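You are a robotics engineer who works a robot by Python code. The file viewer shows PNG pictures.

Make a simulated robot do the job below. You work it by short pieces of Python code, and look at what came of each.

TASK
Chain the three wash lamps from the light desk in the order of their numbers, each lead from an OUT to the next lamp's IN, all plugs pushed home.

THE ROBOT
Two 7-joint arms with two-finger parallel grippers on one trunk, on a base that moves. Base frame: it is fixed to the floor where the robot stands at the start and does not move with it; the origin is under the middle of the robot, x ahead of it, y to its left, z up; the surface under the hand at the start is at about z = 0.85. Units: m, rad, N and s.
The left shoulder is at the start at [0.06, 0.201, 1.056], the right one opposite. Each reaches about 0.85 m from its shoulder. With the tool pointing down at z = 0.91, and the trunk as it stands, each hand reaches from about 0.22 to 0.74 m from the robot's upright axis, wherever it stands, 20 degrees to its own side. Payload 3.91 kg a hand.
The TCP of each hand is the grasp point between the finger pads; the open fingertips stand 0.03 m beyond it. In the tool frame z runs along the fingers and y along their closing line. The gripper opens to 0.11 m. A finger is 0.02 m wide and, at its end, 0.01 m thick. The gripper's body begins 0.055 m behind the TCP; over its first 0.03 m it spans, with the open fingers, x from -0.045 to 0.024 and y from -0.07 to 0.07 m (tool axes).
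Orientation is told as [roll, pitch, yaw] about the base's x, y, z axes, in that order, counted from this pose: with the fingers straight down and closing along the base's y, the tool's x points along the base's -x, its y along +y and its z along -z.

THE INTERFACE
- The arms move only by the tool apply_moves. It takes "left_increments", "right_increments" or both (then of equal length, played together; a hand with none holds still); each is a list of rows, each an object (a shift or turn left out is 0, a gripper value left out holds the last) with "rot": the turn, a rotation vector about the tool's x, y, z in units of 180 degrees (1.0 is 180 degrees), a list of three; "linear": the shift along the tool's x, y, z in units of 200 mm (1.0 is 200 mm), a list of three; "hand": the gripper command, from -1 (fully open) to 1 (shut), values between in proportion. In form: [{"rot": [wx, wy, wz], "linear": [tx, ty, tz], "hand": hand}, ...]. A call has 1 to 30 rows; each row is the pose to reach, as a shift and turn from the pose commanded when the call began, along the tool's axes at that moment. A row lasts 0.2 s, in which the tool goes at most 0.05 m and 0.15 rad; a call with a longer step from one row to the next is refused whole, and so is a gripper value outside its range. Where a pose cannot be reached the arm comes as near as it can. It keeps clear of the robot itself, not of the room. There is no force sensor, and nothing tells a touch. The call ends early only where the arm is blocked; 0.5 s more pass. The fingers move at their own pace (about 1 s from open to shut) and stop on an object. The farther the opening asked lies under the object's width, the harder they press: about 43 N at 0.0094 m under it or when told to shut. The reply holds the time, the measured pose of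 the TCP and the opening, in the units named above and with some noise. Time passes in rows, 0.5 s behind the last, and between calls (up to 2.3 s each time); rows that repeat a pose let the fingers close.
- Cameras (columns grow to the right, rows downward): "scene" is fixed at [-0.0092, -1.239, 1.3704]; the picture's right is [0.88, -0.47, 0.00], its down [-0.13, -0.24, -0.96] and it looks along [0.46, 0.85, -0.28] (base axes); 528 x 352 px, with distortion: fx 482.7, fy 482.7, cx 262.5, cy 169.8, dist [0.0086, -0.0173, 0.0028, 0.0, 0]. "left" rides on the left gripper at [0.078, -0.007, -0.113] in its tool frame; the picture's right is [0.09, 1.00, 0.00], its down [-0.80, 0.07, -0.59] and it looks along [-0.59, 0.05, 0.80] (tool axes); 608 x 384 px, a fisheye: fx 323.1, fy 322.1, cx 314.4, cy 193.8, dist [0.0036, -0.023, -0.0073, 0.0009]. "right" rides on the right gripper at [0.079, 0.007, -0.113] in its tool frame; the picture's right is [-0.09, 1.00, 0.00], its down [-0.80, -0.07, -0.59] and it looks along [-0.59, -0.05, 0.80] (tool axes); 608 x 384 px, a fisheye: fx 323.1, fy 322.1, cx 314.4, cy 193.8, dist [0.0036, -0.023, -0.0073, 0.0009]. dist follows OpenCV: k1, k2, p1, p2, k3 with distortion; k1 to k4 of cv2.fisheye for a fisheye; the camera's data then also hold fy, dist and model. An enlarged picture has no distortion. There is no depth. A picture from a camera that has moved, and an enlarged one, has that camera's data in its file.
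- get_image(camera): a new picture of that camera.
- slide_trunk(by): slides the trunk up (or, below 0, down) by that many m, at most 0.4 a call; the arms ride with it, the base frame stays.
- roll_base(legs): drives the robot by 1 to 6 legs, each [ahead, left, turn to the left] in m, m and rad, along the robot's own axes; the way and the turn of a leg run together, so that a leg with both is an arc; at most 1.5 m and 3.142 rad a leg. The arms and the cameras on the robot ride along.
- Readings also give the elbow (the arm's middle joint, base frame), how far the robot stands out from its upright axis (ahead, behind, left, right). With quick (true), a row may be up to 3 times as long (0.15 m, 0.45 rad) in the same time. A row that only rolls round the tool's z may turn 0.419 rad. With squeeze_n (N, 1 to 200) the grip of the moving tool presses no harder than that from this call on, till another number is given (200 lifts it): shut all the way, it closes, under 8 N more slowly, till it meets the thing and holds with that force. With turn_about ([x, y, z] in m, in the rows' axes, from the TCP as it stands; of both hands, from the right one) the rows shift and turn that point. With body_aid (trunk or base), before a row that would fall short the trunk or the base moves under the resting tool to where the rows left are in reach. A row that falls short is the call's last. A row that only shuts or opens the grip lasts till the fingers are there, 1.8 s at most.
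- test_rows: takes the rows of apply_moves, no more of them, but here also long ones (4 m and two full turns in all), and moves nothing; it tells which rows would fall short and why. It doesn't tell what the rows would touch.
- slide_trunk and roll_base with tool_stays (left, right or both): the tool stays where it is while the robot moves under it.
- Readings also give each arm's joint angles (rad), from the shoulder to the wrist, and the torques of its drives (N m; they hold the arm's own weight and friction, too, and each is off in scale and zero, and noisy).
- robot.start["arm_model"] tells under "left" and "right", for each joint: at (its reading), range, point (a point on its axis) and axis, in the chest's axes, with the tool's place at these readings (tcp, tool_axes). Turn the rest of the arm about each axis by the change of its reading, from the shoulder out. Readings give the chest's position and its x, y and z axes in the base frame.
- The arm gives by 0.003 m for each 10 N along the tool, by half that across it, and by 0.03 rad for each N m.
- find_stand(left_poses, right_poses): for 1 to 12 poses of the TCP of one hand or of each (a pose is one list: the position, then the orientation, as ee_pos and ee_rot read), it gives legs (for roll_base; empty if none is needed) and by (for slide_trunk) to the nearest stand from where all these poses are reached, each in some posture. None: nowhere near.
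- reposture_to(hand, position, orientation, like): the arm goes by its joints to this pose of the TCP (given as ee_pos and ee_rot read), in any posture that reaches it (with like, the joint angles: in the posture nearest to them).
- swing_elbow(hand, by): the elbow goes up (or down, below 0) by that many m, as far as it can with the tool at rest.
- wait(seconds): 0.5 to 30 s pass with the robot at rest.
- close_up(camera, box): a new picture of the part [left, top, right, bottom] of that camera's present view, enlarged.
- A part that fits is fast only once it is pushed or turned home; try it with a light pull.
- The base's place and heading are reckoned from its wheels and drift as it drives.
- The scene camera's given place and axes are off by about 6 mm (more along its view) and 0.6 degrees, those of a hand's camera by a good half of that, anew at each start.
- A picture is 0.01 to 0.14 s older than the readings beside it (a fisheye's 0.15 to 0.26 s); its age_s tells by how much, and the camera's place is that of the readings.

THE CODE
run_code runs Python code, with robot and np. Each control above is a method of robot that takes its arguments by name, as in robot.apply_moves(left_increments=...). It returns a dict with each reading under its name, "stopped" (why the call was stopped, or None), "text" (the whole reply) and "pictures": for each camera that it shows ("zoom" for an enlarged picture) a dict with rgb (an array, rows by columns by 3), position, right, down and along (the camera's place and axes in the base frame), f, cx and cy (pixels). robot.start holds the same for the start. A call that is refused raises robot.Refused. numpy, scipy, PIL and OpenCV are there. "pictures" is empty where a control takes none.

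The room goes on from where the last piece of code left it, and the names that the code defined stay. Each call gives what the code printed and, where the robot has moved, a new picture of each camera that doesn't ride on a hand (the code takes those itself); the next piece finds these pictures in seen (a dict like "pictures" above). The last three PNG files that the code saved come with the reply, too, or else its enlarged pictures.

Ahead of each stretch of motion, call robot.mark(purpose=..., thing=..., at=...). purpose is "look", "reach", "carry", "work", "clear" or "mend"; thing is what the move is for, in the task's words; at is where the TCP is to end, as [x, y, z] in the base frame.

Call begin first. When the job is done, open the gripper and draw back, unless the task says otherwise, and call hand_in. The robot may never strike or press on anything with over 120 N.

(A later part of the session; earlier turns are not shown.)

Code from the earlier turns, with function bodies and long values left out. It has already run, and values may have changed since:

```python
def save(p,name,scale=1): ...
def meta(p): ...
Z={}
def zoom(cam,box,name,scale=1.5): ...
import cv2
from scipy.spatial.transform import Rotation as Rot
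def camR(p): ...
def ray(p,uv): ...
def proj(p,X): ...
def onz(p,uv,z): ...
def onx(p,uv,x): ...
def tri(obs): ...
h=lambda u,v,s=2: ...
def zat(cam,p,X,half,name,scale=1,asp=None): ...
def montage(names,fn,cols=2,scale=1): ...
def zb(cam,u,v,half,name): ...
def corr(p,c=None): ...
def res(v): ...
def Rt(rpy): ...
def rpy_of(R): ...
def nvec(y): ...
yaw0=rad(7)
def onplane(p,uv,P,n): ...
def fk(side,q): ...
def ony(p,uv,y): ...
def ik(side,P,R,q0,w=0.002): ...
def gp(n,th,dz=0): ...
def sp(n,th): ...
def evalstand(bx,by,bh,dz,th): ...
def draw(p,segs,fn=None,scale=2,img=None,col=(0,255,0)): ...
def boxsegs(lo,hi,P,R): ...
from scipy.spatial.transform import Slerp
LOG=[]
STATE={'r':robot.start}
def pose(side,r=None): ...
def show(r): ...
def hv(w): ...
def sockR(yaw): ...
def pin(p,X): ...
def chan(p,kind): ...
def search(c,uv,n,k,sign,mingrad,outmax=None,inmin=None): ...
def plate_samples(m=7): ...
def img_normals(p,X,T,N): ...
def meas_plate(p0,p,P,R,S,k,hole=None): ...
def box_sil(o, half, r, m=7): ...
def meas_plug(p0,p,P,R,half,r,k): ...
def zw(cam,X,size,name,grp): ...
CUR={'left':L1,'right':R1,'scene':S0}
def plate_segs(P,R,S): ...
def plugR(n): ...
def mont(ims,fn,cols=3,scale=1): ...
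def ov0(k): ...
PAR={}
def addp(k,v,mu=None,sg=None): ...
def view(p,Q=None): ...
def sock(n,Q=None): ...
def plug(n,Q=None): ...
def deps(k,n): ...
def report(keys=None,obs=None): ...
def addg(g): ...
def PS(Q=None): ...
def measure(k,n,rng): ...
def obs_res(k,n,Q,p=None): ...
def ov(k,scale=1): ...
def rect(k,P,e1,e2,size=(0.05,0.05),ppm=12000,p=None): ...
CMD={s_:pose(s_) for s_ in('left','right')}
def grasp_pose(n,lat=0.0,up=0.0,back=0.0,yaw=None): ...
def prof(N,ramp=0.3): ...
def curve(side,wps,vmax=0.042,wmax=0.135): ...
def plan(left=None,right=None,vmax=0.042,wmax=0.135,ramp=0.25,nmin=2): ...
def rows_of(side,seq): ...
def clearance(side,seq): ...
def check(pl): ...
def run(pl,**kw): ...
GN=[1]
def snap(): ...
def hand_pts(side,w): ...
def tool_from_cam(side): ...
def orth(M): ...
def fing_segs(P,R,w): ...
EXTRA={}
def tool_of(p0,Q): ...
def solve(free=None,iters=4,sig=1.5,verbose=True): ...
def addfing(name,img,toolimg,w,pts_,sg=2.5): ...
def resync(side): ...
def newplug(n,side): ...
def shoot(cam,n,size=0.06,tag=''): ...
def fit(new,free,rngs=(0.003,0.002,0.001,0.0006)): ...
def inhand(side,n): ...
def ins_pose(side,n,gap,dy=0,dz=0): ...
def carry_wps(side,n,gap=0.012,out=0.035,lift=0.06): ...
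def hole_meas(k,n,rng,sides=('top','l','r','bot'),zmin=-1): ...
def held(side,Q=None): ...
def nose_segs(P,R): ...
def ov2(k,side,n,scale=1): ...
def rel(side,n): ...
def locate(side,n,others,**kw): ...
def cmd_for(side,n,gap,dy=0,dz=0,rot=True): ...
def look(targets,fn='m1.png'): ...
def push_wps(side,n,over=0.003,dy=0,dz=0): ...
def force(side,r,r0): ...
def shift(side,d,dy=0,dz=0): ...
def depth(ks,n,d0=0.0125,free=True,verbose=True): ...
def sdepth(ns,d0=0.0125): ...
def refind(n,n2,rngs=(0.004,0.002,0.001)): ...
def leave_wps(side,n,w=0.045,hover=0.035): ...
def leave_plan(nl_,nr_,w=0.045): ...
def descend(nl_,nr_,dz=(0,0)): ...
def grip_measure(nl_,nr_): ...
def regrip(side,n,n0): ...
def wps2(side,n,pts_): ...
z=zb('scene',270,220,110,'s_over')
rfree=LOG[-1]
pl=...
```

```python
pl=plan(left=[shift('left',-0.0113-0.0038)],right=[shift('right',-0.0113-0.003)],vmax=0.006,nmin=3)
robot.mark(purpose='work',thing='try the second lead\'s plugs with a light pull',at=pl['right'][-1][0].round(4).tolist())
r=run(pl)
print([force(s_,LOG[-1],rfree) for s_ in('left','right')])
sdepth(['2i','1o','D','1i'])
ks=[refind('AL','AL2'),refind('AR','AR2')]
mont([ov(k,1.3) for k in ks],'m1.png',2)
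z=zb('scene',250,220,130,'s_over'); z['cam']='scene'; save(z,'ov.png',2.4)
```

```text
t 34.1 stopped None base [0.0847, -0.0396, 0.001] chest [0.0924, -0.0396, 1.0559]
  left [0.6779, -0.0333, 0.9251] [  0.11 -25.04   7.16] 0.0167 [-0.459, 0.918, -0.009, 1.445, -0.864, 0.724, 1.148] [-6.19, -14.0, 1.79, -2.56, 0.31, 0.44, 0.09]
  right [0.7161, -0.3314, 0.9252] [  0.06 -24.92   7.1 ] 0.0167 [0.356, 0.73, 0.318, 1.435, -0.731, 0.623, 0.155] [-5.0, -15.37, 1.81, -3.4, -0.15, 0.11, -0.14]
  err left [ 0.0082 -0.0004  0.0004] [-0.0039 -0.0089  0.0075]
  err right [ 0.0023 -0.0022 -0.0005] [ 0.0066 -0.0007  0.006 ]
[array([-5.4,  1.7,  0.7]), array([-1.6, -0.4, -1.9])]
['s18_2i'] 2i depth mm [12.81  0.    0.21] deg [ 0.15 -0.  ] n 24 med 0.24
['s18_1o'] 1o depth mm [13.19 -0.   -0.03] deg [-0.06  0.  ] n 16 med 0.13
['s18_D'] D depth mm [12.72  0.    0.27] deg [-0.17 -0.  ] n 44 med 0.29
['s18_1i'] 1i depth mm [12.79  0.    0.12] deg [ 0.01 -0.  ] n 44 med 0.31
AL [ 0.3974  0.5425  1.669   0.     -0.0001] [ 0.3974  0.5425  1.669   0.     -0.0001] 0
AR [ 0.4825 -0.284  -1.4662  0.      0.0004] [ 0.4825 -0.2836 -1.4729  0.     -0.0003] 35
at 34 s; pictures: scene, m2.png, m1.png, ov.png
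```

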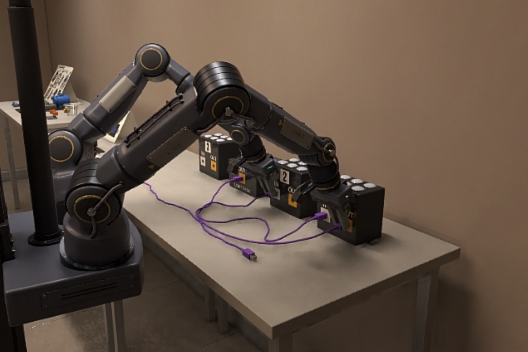

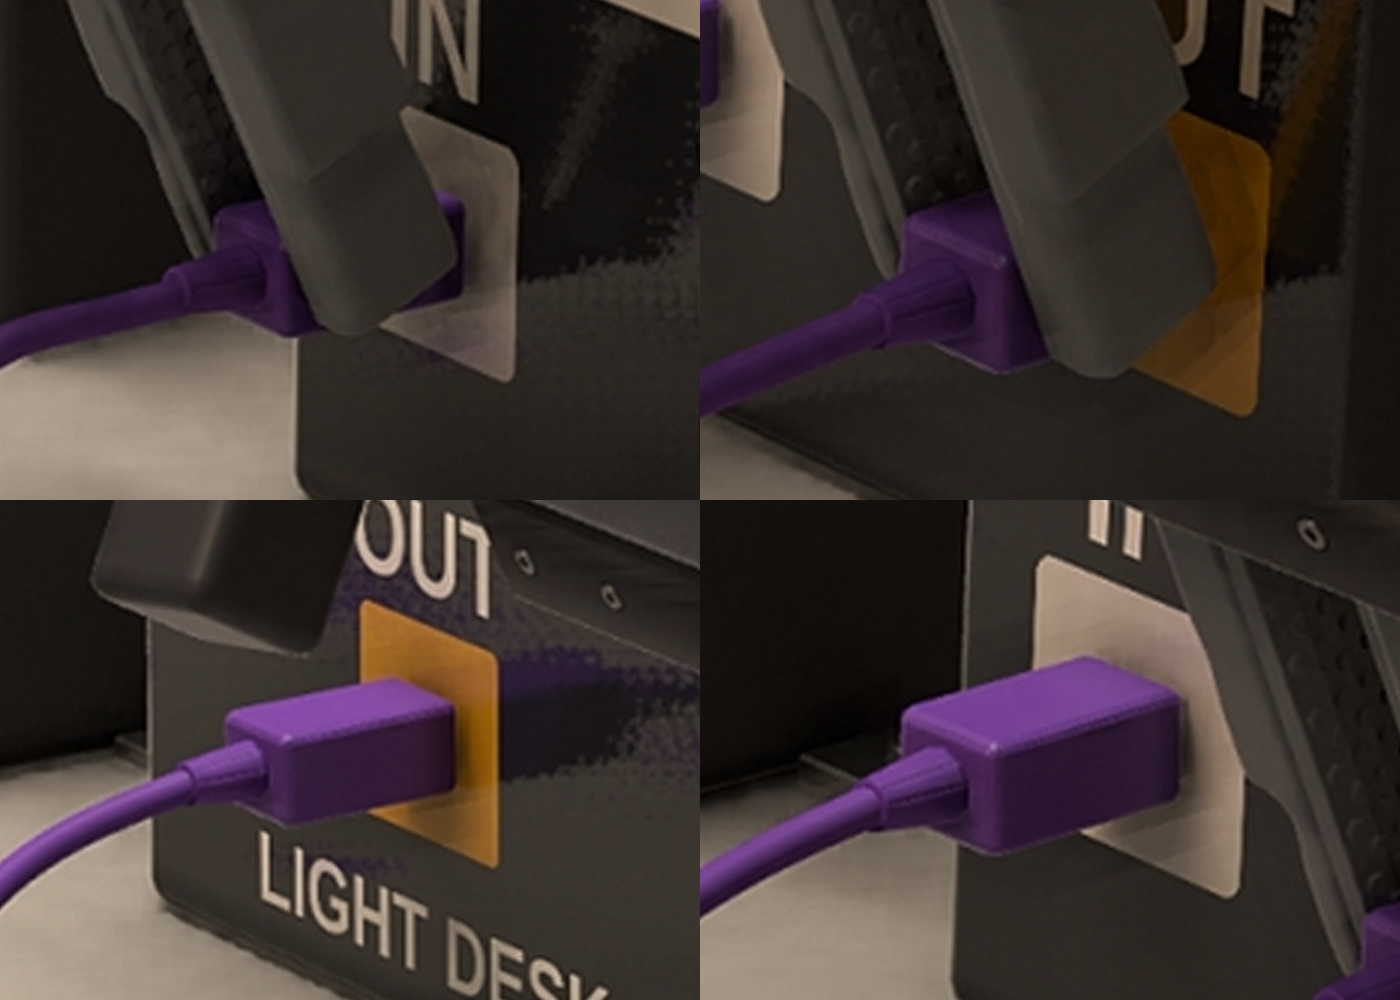

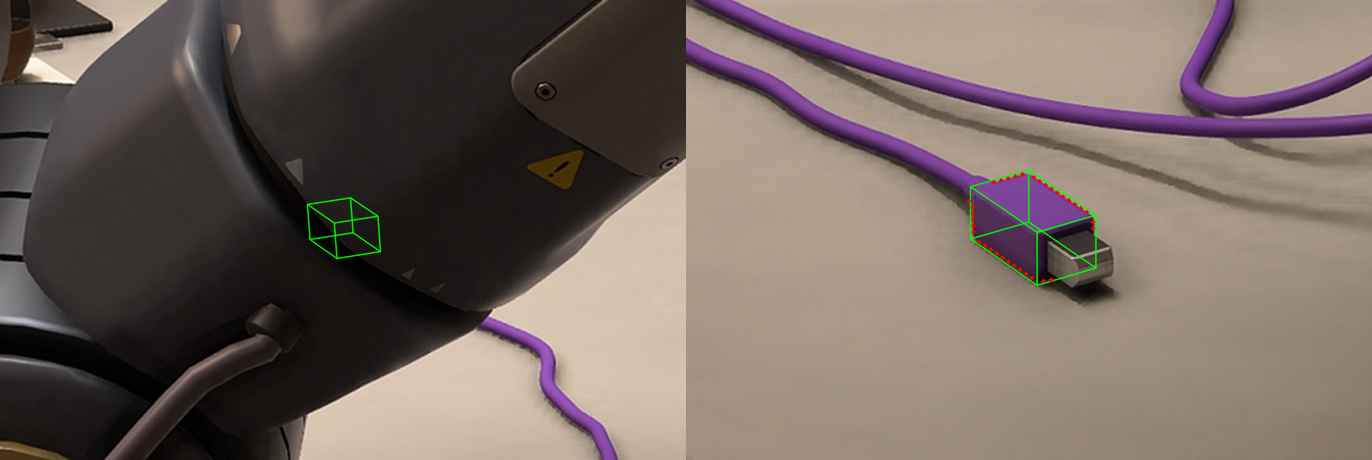

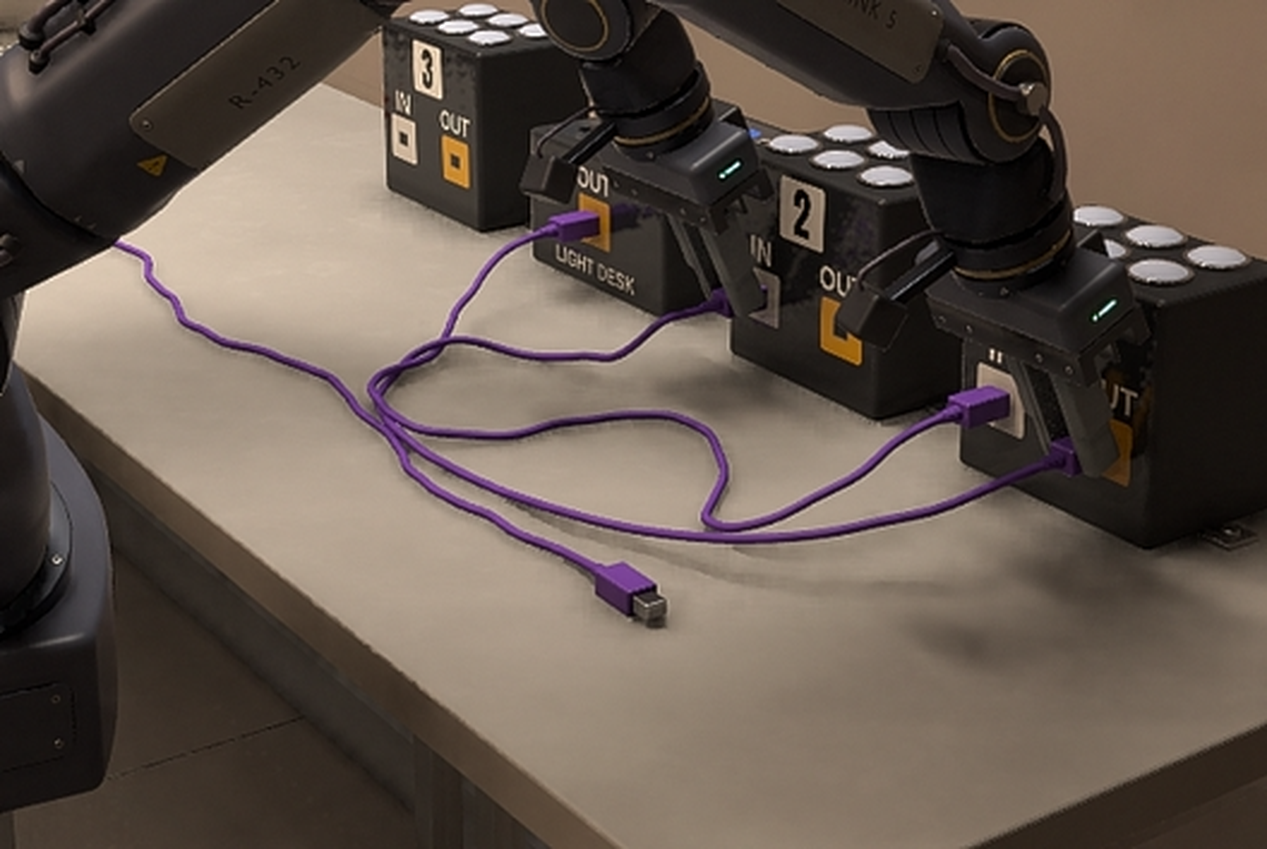

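```python
zz=Z['s_over']; zz['grp']=None
for uv in [(560,520),(640,550),(740,578),(860,588)]: print('shadow',onz(view(zz),h(*uv,2.4),0.85))
for uv in [(500,492),(600,522),(700,537),(800,535)]: print('cable',onz(view(zz),h(*uv,2.4),0.855),onz(view(zz),h(*uv,2.4),0.875))
def leave_wps(side,n,w=0.045,hover=0.035):
    P0_,R0_=CMD[side]; P1,R1_=grasp_pose(n,up=hover,back=0.001); sl=Slerp([0,1],Rot.from_matrix([R0_,R1_])); n0=nvec(yaw0)
    a=P0_+[0,0,0.03]-n0*0.016
    m=0.5*(a+P1); m[2]=0.985
    e=P1+0.1*(P0_-P1)*[1,1,0]+[0,0,0.03]
    return [(a,sl(0.0).as_matrix(),w),(m,sl(0.5).as_matrix(),w),(e,sl(0.93).as_matrix(),w),(P1,R1_,w)]
pl=leave_plan('AL','AR',w=0.042)
check(pl)
r_=STATE['r']; c=np.array(r_['chest position'])
for s_ in pl:
    q=np.array(r_[s_+'_joint angles'])
    for P,R,w in pl[s_][::3]+pl[s_][-1:]:
        q,e=ik(s_,P-c,R,q); print(s_,P.round(3),np.degrees(rpy_of(R)).round(0),q.round(2),round(e,4))
```

```text
shadow [ 0.4967 -0.1777  0.85  ]
shadow [ 0.5173 -0.2313  0.85  ]
shadow [ 0.547  -0.2848  0.85  ]
shadow [ 0.5949 -0.3231  0.85  ]
cable [ 0.4788 -0.139   0.855 ] [ 0.4603 -0.1812  0.875 ]
cable [ 0.5096 -0.2     0.855 ] [ 0.4899 -0.2399  0.875 ]
cable [ 0.5475 -0.2414  0.855 ] [ 0.5264 -0.2797  0.875 ]
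cable [ 0.5952 -0.2637  0.855 ] [ 0.5723 -0.3011  0.875 ]
left 22 rows {'fing-table': (0.037, 21), 'fing-box': (0.0155, 0), 'body-table': (0.1081, 21), 'body-box': (0.0191, 0), 'cam-table': (0.1147, 21), 'cam-box': (0.1424, 0)}
right 22 rows {'fing-table': (0.037, 21), 'fing-box': (0.0078, 0), 'body-table': (0.1081, 21), 'body-box': (0.0117, 0), 'cam-table': (0.1147, 21), 'cam-box': (0.135, 0)}
hand gap 0.186
every row is in reach
left [ 0.67  -0.033  0.925] [  0. -25.   7.] [-0.46  0.92 -0.01  1.46 -0.86  0.72  1.15] 0.0
left [ 0.641 -0.03   0.961] [  0. -25.   7.] [-0.5   0.8   0.    1.56 -0.85  0.77  1.18] 0.0
left [0.59  0.068 0.978] [  0. -25.  23.] [-0.5   0.57 -0.11  1.83 -0.87  0.76  1.39] 0.0
left [0.552 0.179 0.984] [  0. -25.  40.] [-0.42  0.39 -0.24  1.98 -0.9   0.77  1.51] 0.0
left [0.509 0.287 0.984] [  0. -25.  58.] [-0.3   0.25 -0.38  2.06 -0.93  0.78  1.58] 0.0
left [0.462 0.393 0.969] [  0. -25.  77.] [-0.13  0.21 -0.53  2.04 -0.92  0.73  1.61] 0.0
left [0.417 0.493 0.941] [  0. -25.  92.] [ 0.13  0.29 -0.62  1.93 -0.82  0.6   1.52] 0.0
left [0.399 0.531 0.919] [  0. -25.  96.] [ 0.27  0.36 -0.62  1.88 -0.75  0.52  1.46] 0.0
left [0.399 0.531 0.919] [  0. -25.  96.] [ 0.27  0.36 -0.62  1.88 -0.75  0.52  1.46] 0.0
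right [ 0.714 -0.329  0.926] [ -0. -25.   7.] [ 0.35  0.73  0.31  1.43 -0.74  0.63  0.17] 0.0
right [ 0.693 -0.331  0.958] [ -0. -25.   7.] [ 0.36  0.63  0.34  1.5  -0.7   0.66  0.16] 0.0
right [ 0.644 -0.321  0.978] [ -0. -25.  -9.] [ 0.2   0.48  0.19  1.71 -0.82  0.64  0.63] 0.0
right [ 0.613 -0.309  0.984] [ -0. -25. -27.] [ 0.04  0.43  0.09  1.81 -0.94  0.72  1.1 ] 0.0
right [ 0.578 -0.298  0.984] [ -0. -25. -44.] [-0.09  0.4   0.03  1.89 -1.    0.85  1.51] 0.0
right [ 0.544 -0.289  0.973] [ -0. -25. -61.] [-0.18  0.42 -0.01  1.94 -0.99  0.96  1.88] 0.0
right [ 0.503 -0.278  0.948] [ -0. -25. -78.] [-0.25  0.46 -0.05  2.02 -0.95  1.    2.23] 0.0
right [ 0.481 -0.272  0.919] [ -0. -25. -84.] [-0.27  0.52 -0.07  2.08 -0.97  0.96  2.41] 0.0
right [ 0.481 -0.272  0.919] [ -0. -25. -84.] [-0.27  0.52 -0.07  2.08 -0.97  0.96  2.41] 0.0
at 34 s; pictures: scene
```

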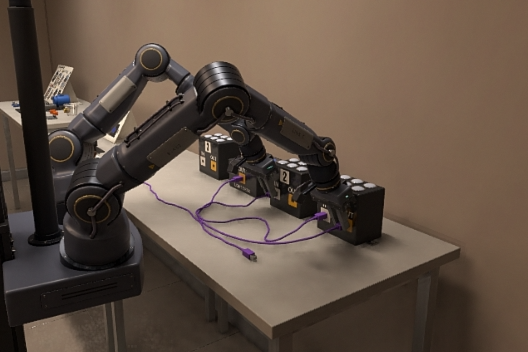

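```python
robot.mark(purpose='reach',thing='plugs of the third lead',at=grasp_pose('AR',back=0.001)[0].round(4).tolist())
r=run(pl); g=snap()
for n in('AL','AR'): addp('plug_'+n+'h',PAR['plug_'+n],sg=[.001,.001,.02,.00005,.002])
new=[(shoot('left','ALh'),'ALh'),(shoot('right','ARh'),'ARh')]
fit(new,['plug_ALh','plug_ARh','g_'+CUR['left']['grp'],'g_'+CUR['right']['grp']])
report(['plug_ALh','plug_ARh','g_'+CUR['left']['grp'],'g_'+CUR['right']['grp']],new)
for s_ in('left','right'): print(s_,tool_of(CUR[s_],PAR)[0],CMD[s_][0])
mont([ov(k) for k,n in new],'m1.png',2)
```

```text
t 40.4 stopped None base [0.0892, -0.0402, -0.006] chest [0.0894, -0.0377, 1.0566]
  left [0.4, 0.5292, 0.9178] [ -0.34 -24.87  95.86] 0.0417 [0.22, 0.37, -0.668, 1.881, -0.716, 0.51, 1.442] [-3.38, -9.5, -0.63, -3.88, -0.29, -0.13, 0.04]
  right [0.4805, -0.2733, 0.9166] [  0.29 -25.04 -84.05] 0.0415 [-0.311, 0.517, -0.133, 2.089, -0.956, 0.929, 2.395] [-4.04, -8.6, -0.04, -3.4, -0.36, 0.28, -0.18]
  err left [ 0.0014 -0.0014 -0.0007] [-0.0018 -0.0056  0.0015]
  err right [-0.0007 -0.0012 -0.0019] [-0.0002 -0.0046  0.0013]
plug_ALh [0.39743, 0.54121, 1.67446, 1e-05, 0.00081] +- [0.00059, 0.00059, 0.00183, 5e-05, 0.00196]
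plug_ARh [0.48317, -0.28321, -1.46989, 1e-05, 0.00184] +- [0.00059, 0.00059, 0.00185, 5e-05, 0.00193]
g_L19 [0.0, 0.00065, -0.00187, -0.00017, 0.00012, -6e-05] +- [0.00058, 0.00058, 0.00022, 0.00115, 0.00114, 0.00119]
g_R19 [-0.00034, -0.00041, -0.00133, -0.00015, -6e-05, -0.00013] +- [0.00058, 0.00058, 0.00022, 0.00115, 0.00114, 0.00119]
[('l19_ALh', 'ALh', 43, 0.24), ('r19_ARh', 'ARh', 44, 0.31)]
left [0.3981 0.529  0.9167] [0.3986 0.5306 0.9185]
right [ 0.4807 -0.2737  0.9165] [ 0.4812 -0.2721  0.9185]
at 40 s; pictures: scene, l.png, r.png, m1.png
```

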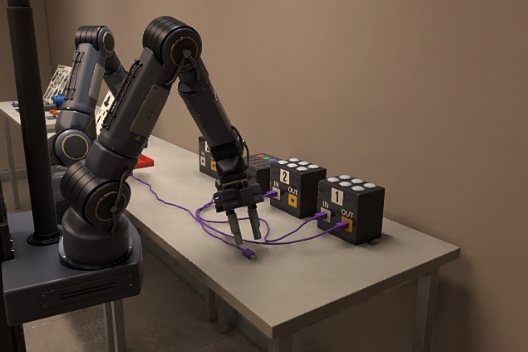

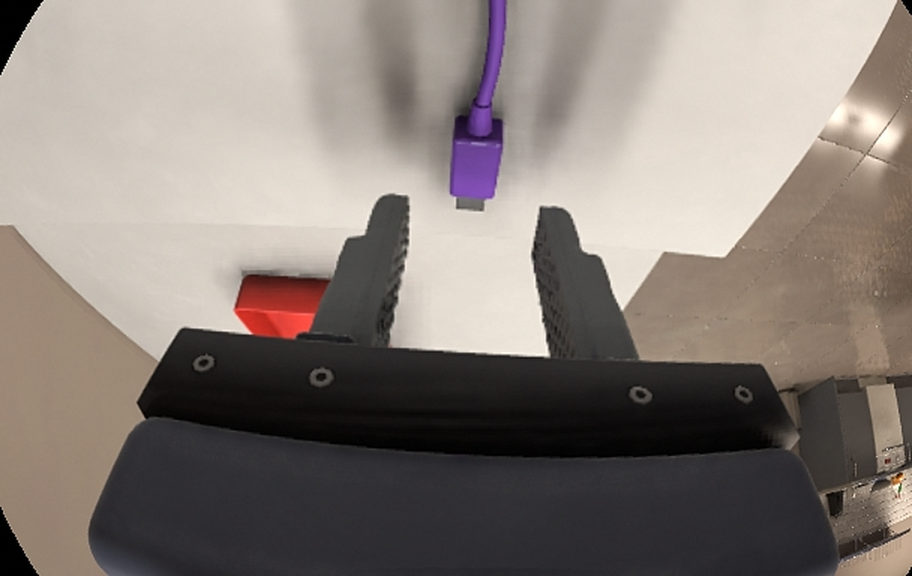

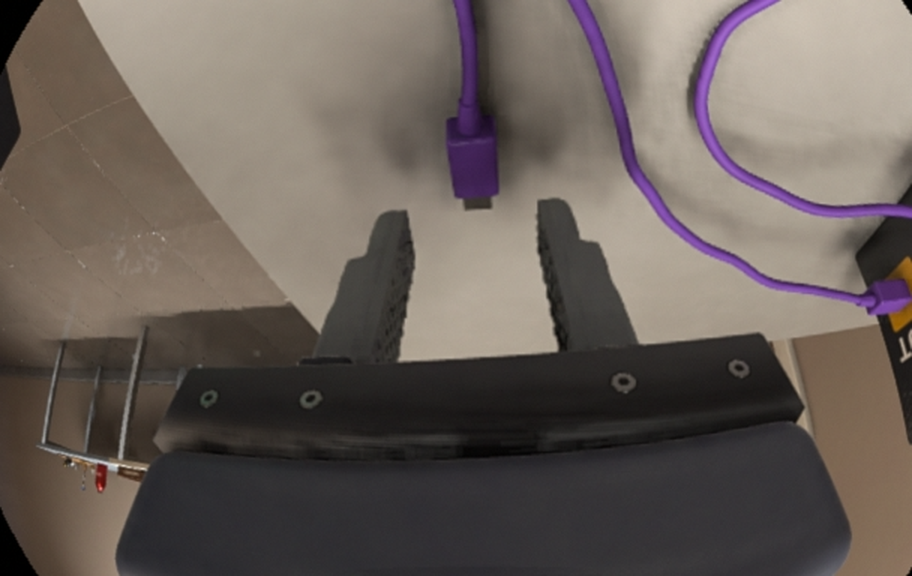

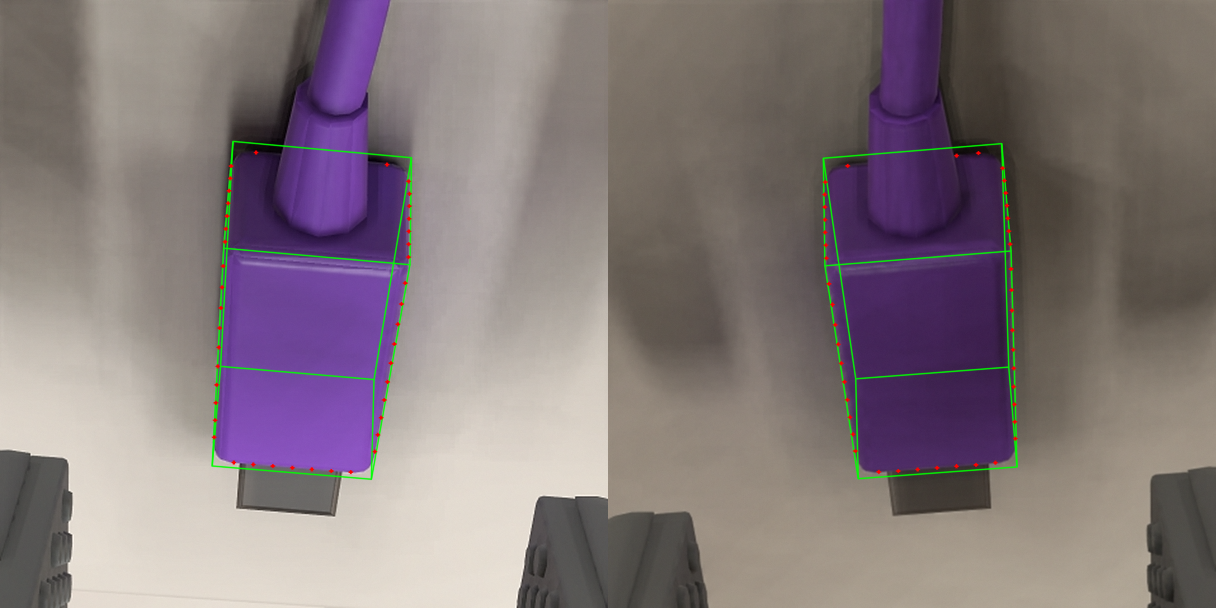

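```python
pl=descend('AL','AR',dz=(0.001,0.001)); r=run(pl)
grip_measure('ALg','ARg')
regrip('left','ALg','AL');regrip('right','ARg','AR')
print(ins_pose('left','3i',0.012)[0],ins_pose('right','2o',0.012)[0])
```

```text
t 42.7 stopped None base [0.0892, -0.0402, -0.006] chest [0.0894, -0.0377, 1.0568]
  left [0.3995, 0.5296, 0.8836] [ -0.23 -24.81  95.86] 0.0165 [0.276, 0.463, -0.648, 1.888, -0.754, 0.415, 1.517] [-3.64, -9.84, -0.85, -3.5, -0.2, -0.1, 0.0]
  right [0.4794, -0.2731, 0.8823] [  0.17 -25.15 -84.05] 0.0168 [-0.305, 0.614, -0.168, 2.101, -1.025, 0.836, 2.485] [-4.11, -9.44, -0.05, -2.38, -0.2, 0.34, -0.17]
  err left [ 0.0009 -0.001  -0.0009] [-0.003  -0.0039  0.0023]
  err right [-0.0018 -0.001  -0.0022] [-0.0024 -0.003   0.0005]
plug_ALg [0.39886, 0.54207, 1.66716, -1e-05, 0.01074] +- [0.00073, 0.00074, 0.00216, 0.00019, 0.00387]
plug_ARg [0.48172, -0.28364, -1.47203, 7e-05, -0.00338] +- [0.00019, 0.00035, 0.00187, 0.00017, 0.0031]
g_L20 [0.0, -0.0, 0.00011, 0.00043, 0.0005, 0.0] +- [0.0007, 0.0007, 0.00029, 0.00116, 0.00117, 0.0012]
g_R20 [0.00106, -0.00013, -0.00033, 6e-05, -0.0005, 0.00048] +- [0.00025, 0.00037, 0.00025, 0.00115, 0.00113, 0.00117]
[('l20_ALg', 'ALg', 31, 1.47), ('r20_ARg', 'ARg', 43, 1.34), ('s20_ARg', 'ARg', 15, 0.38)]
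left ALg plug in level hand frame [ 0.0136  0.     -0.0249] [ 0.11  0.35 -0.32]
right ARg plug in level hand frame [ 0.0096  0.     -0.0256] [-0.2  -0.02 -0.53]
[ 0.3986  0.5425  1.6679 -0.      0.0001] [-0.0001  0.      0.0005  0.0003  0.0001  0.0003]
left ALg plug in level hand frame [ 0.0141  0.0001 -0.0253] [ 0.13 -0.27 -0.3 ]
[ 0.4816 -0.2838 -1.4685  0.     -0.0001] [ 0.0009 -0.0002 -0.0003  0.0001 -0.0002  0.0005]
right ARg plug in level hand frame [ 0.0097  0.0001 -0.0257] [-0.18  0.16 -0.33]
[0.5961 0.4195 0.925 ] [ 0.6661 -0.1152  0.9253]
at 43 s; pictures: scene, l.png, r.png, m1.png
```

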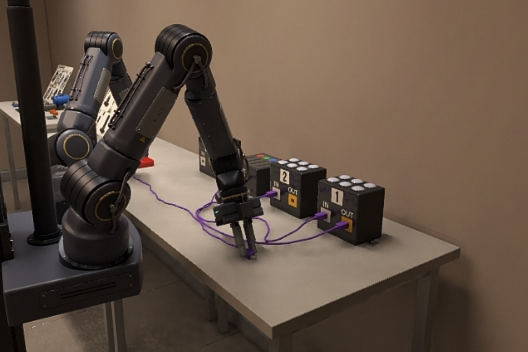

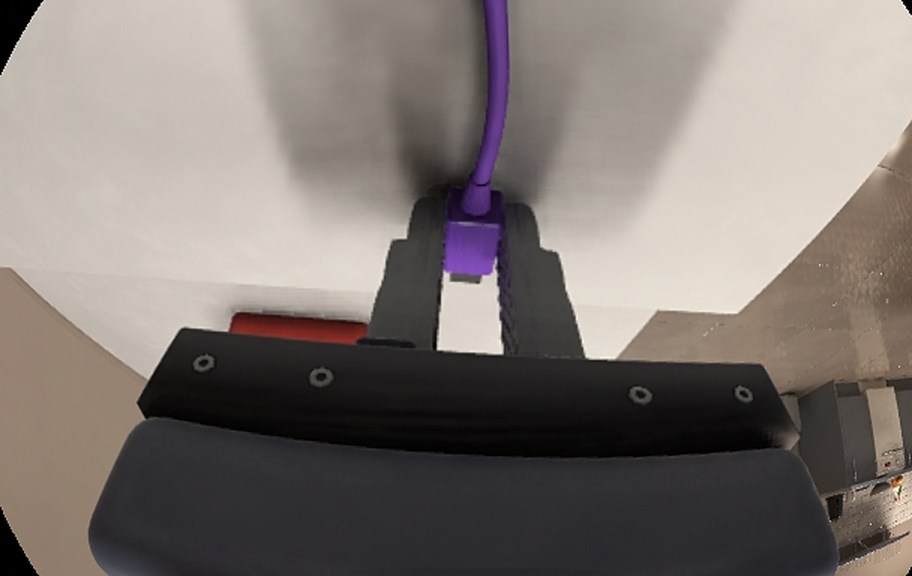

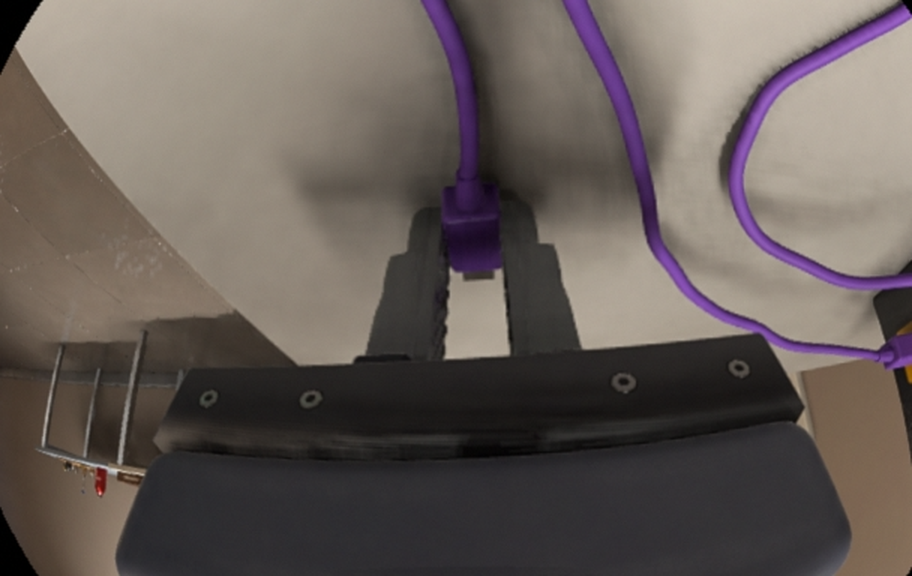

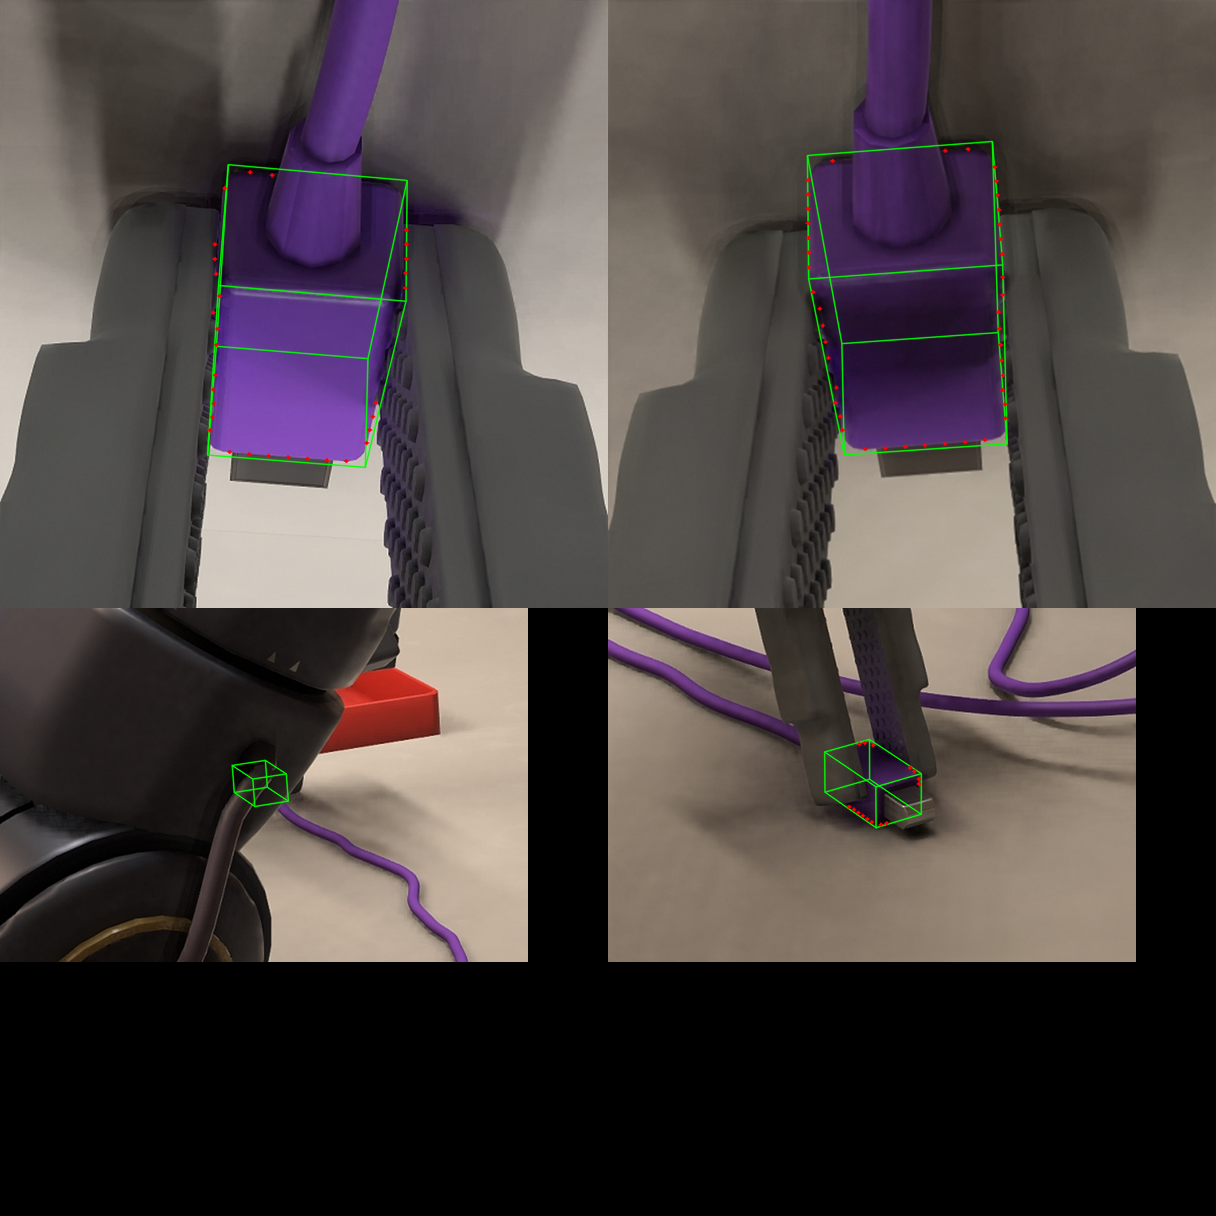

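```python
wl=wps2('left','3i',[([0.402,0.522,0.922],0.04),([0.475,0.462,0.962],0.52),([0.565,0.419,0.938],0.96)])
wr=wps2('right','2o',[([0.484,-0.262,0.93],0.04),([0.55,-0.185,0.975],0.52),([0.636,-0.123,0.943],0.96)])
pl=plan(left=wl,right=wr,vmax=0.035,wmax=0.12); check(pl)
print([round(float(np.linalg.norm(a[0]-b[0])),3) for a,b in zip(pl['left'],pl['right'])])
txt=robot.test_rows(**{s_+'_increments':rows_of(s_,pl[s_]) for s_ in pl})['text']
assert 'every row is in reach' in txt
robot.mark(purpose='carry',thing='third lead, to lamp 2 OUT and lamp 3 IN',at=pl['right'][-1][0].round(4).tolist())
r=run(pl)
look({'left':('3i',['3o']),'right':('2o',[])})
z=zb('scene',250,220,130,'s_over'); z['cam']='scene'; save(z,'ov.png',2.4)
```

```text
left 19 rows {'fing-table': (0.0069, 0), 'fing-box': (0.0333, 18), 'body-table': (0.078, 0), 'body-box': (0.0369, 18), 'cam-table': (0.0846, 0), 'cam-box': (0.1603, 18)}
right 19 rows {'fing-table': (0.0071, 0), 'fing-box': (0.0289, 18), 'body-table': (0.0783, 0), 'body-box': (0.0333, 18), 'cam-table': (0.0848, 0), 'cam-box': (0.1566, 18)}
hand gap 0.406
every row is in reach
[0.805, 0.801, 0.79, 0.767, 0.745, 0.725, 0.705, 0.686, 0.668, 0.649, 0.631, 0.613, 0.595, 0.578, 0.562, 0.548, 0.542, 0.54, 0.539]
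t 47.0 stopped None base [0.0892, -0.0402, -0.006] chest [0.0904, -0.0383, 1.0561]
  left [0.5975, 0.42, 0.9251] [ -0.52 -24.64   7.85] 0.0165 [0.576, 0.475, 0.065, 1.648, -0.293, 0.464, -0.244] [-3.81, -13.29, 2.47, -4.68, 0.16, -0.43, -0.05]
  right [0.6635, -0.118, 0.9238] [  0.34 -25.44   7.33] 0.0165 [-0.11, 0.778, 0.241, 1.642, -1.059, 0.614, 0.904] [-5.72, -14.73, 2.02, -4.01, -0.4, -0.34, -0.14]
  err left [0.0014 0.0005 0.0001] [-0.006   0.0008  0.0052]
  err right [-0.0026 -0.0028 -0.0015] [ 0.0029 -0.0044  0.002 ]
left 3i nose tip vs socket (mm) [-11.15  -1.38  -0.24] deg [-0.27  0.19  0.25]
left 3i nose tip vs socket (mm) [-11.05  -1.48  -0.37] deg [-0.28  0.19  0.26]
  g [-0.0005  0.0002 -0.0006 -0.0001  0.0005  0.0002] [('l21_3o', 28, np.float64(0.44))]
right 2o nose tip vs socket (mm) [-12.69  -1.25  -0.42] deg [ 0.02 -0.34  0.14]
right 2o nose tip vs socket (mm) [-11.98  -1.25   0.98] deg [ 0.02 -0.39  0.14]
  g [ 0.0006  0.0001  0.0013  0.0001 -0.0008  0.    ] []
at 47 s; pictures: scene, m1.png, m2.png, ov.png
```

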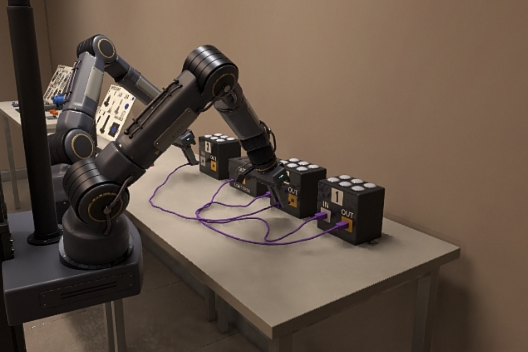

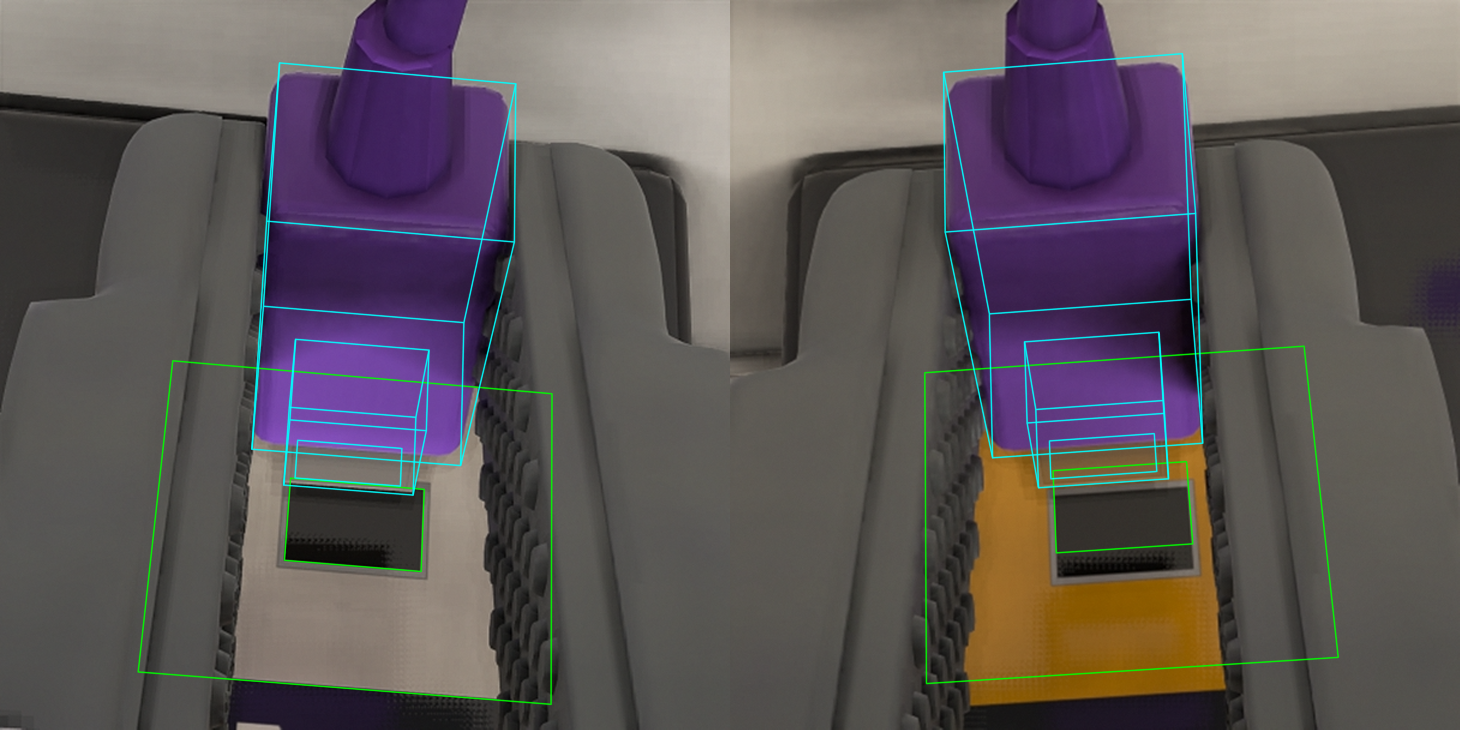

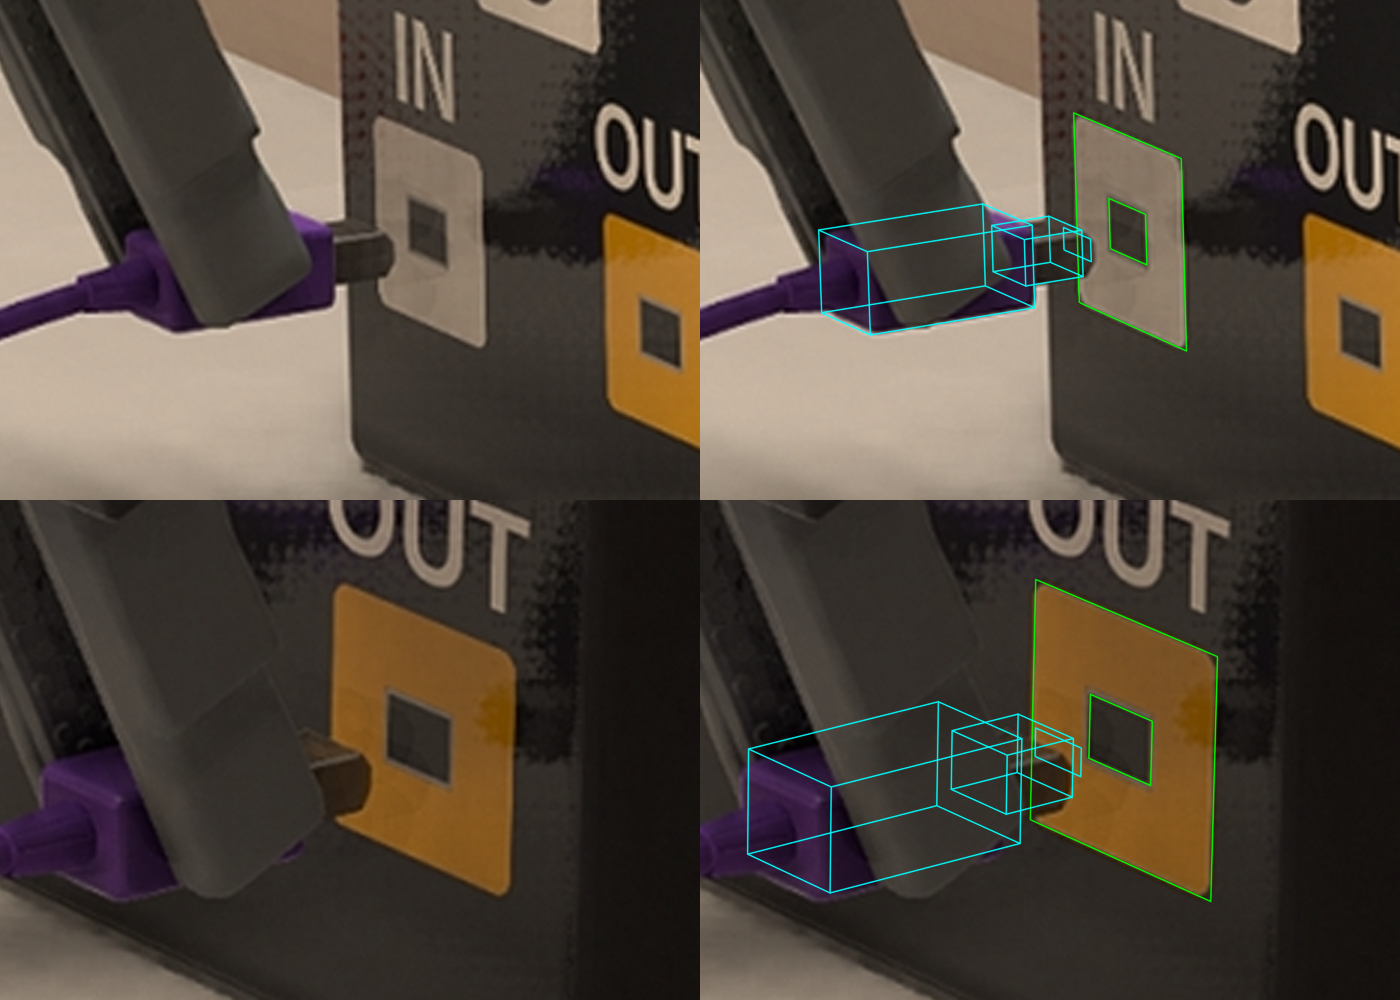

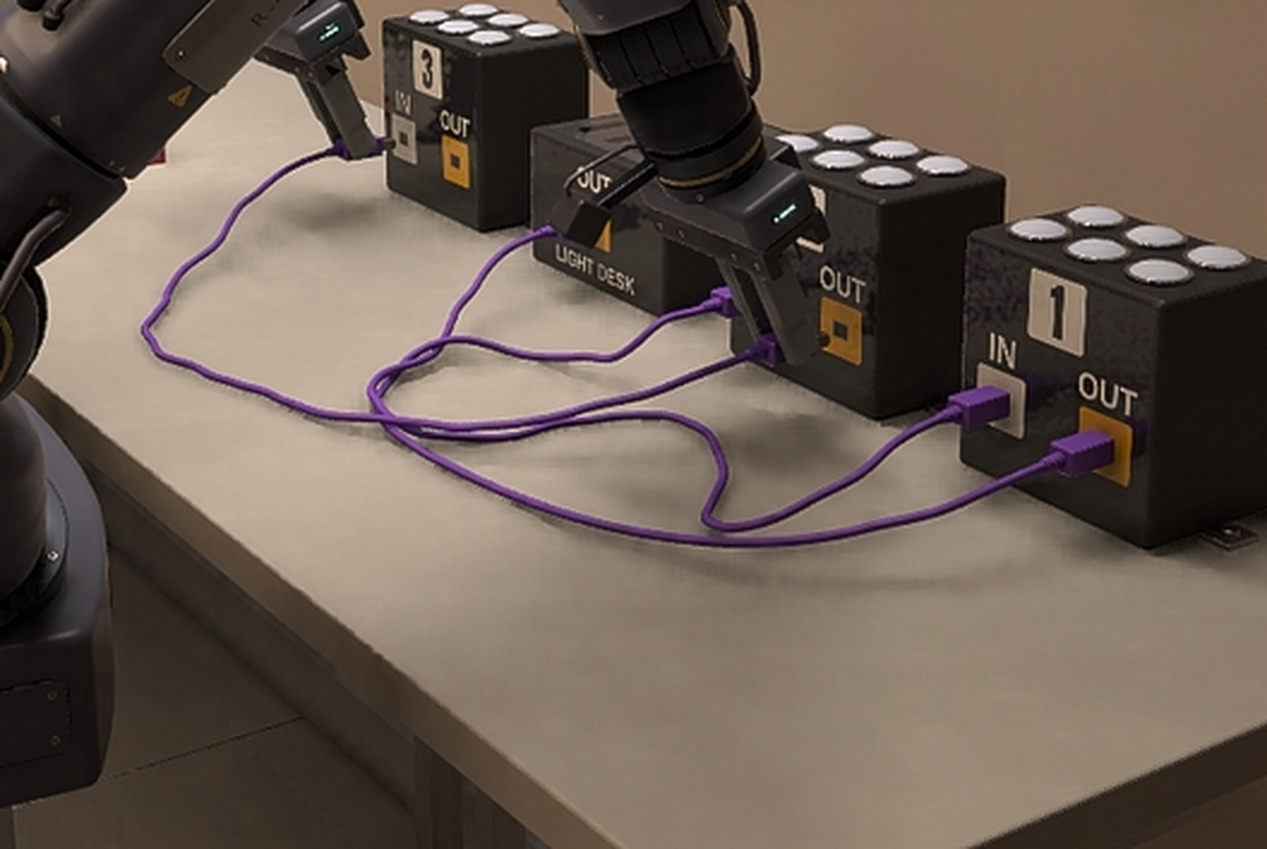

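```python
g=GN[0];G=CUR['right']['grp']; k=f'r{g}_2o'
EXTRA.pop('h_'+k+'2o'); PAR['g_'+G][:]=[-0.0005,0,-0.0006,0,0,0]
new=locate('right','2o',['2i','1i'])
rel('right','2o')
hole_meas(k,'2o',0.0005,('top','l','r'),-0.5); solve(free=['g_'+G],iters=3); rel('right','2o'); print(PAR['g_'+G])
depth([f's{g}_2o'],'2o',-0.013);depth([f's{g}_3i'],'3i',-0.011)
mont([ov2(k,'right','2o')]+[ov(kk) for kk,o in new],'m1.png',3,0.8)
```

```text
right 2o nose tip vs socket (mm) [-13.5   -1.11  -0.85] deg [ 0.11 -0.29  0.15]
right 2o nose tip vs socket (mm) [-13.5   -1.16  -0.88] deg [ 0.1  -0.31  0.16]
[-0.0007 -0.0002 -0.0004  0.0014  0.0007  0.0004]
['s21_2o'] 2o depth mm [-12.82  -0.    -1.04] deg [-0.12  0.  ] n 17 med 0.21
['s21_3i'] 3i depth mm [-9.71 -0.   -0.87] deg [0.25 0.  ] n 29 med 0.18
at 47 s; pictures: m1.png
```

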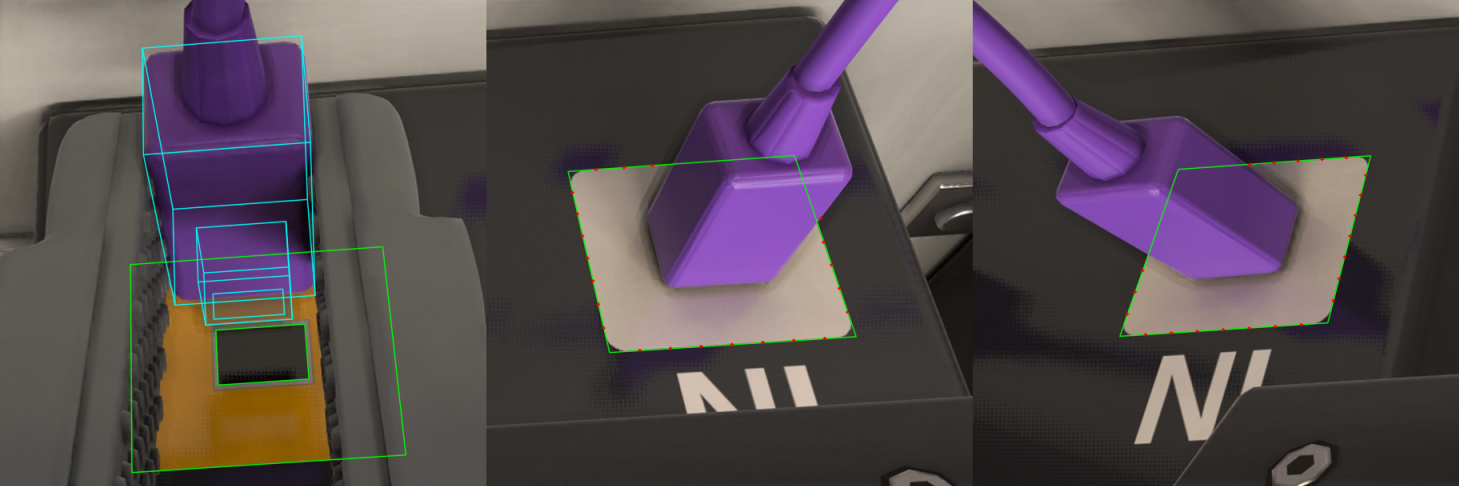

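```python
pl=plan(left=[cmd_for('left','3i',0.0028,dy=-0.0003)],right=[cmd_for('right','2o',0.003,dy=-0.0002)],vmax=0.005,nmin=3)
r=run(pl)
def look(targets):
    g=snap(); ims=[];sims=[]
    for side,(n,others) in targets.items():
        G=CUR[side]['grp']; new=locate(side,n,others)
        k=f'{side[0]}{g}_{n}'; zw(side,held(side)[0]+nvec(yaw0)*0.015,0.06,k,G)
        for kk,o in new:
            if o=='3o': hole_meas(kk,o,0.0007)
        t,e=rel(side,n)
        hole_meas(k,n,0.0005,('top',))
        solve(free=['g_'+G],iters=2); rel(side,n)
        ims.append(ov2(k,side,n,1.2)); ks=f's{g}_{n}'; zw('scene',sock(n)[0]-nvec(yaw0)*0.015,0.06,ks,None)
        sims+=[cv2.resize(Z[ks]['rgb'],None,fx=3,fy=3,interpolation=cv2.INTER_CUBIC)[280:780,450:1150],ov2(ks,side,n,3)[280:780,450:1150]]
    mont(ims,'m1.png',2); mont(sims,'m2.png',2)
look({'left':('3i',['3o']),'right':('2o',['2i','1i'])})
for n in('3i','2o'): depth([f's{GN[0]}_{n}'],n,-0.0025)
```

```text
t 48.0 stopped None base [0.0892, -0.0402, -0.006] chest [0.0906, -0.0383, 1.0561]
  left [0.6055, 0.421, 0.9243] [  0.   -24.87   7.28] 0.0165 [0.571, 0.492, 0.065, 1.62, -0.298, 0.469, -0.248] [-3.95, -14.19, 2.26, -4.34, 0.09, -0.57, -0.02]
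  right [0.6741, -0.1164, 0.9248] [  0.17 -24.81   7.39] 0.0165 [-0.103, 0.805, 0.258, 1.587, -1.03, 0.651, 0.859] [-6.06, -14.86, 2.08, -4.06, -0.37, -0.37, -0.12]
  err left [ 0.0014 -0.0007 -0.0009] [-0.0027  0.0005  0.0034]
  err right [-0.0025 -0.0036 -0.0015] [0.0012 0.001  0.0045]
left 3i nose tip vs socket (mm) [-2.47  0.41 -0.42] deg [ 0.07 -0.11 -0.14]
left 3i nose tip vs socket (mm) [-2.5   0.38 -0.41] deg [ 0.09 -0.11 -0.16]
right 2o nose tip vs socket (mm) [-2.81 -0.49 -0.59] deg [-0.06  0.42  0.01]
right 2o nose tip vs socket (mm) [-2.82 -0.49 -0.59] deg [-0.07  0.38  0.01]
['s22_3i'] 3i depth mm [-2.2  -0.   -0.45] deg [-0.01  0.  ] n 29 med 0.12
['s22_2o'] 2o depth mm [-2.63  0.    0.09] deg [ 0.21 -0.  ] n 17 med 0.19
at 48 s; pictures: scene, r.png, m1.png, m2.png
```

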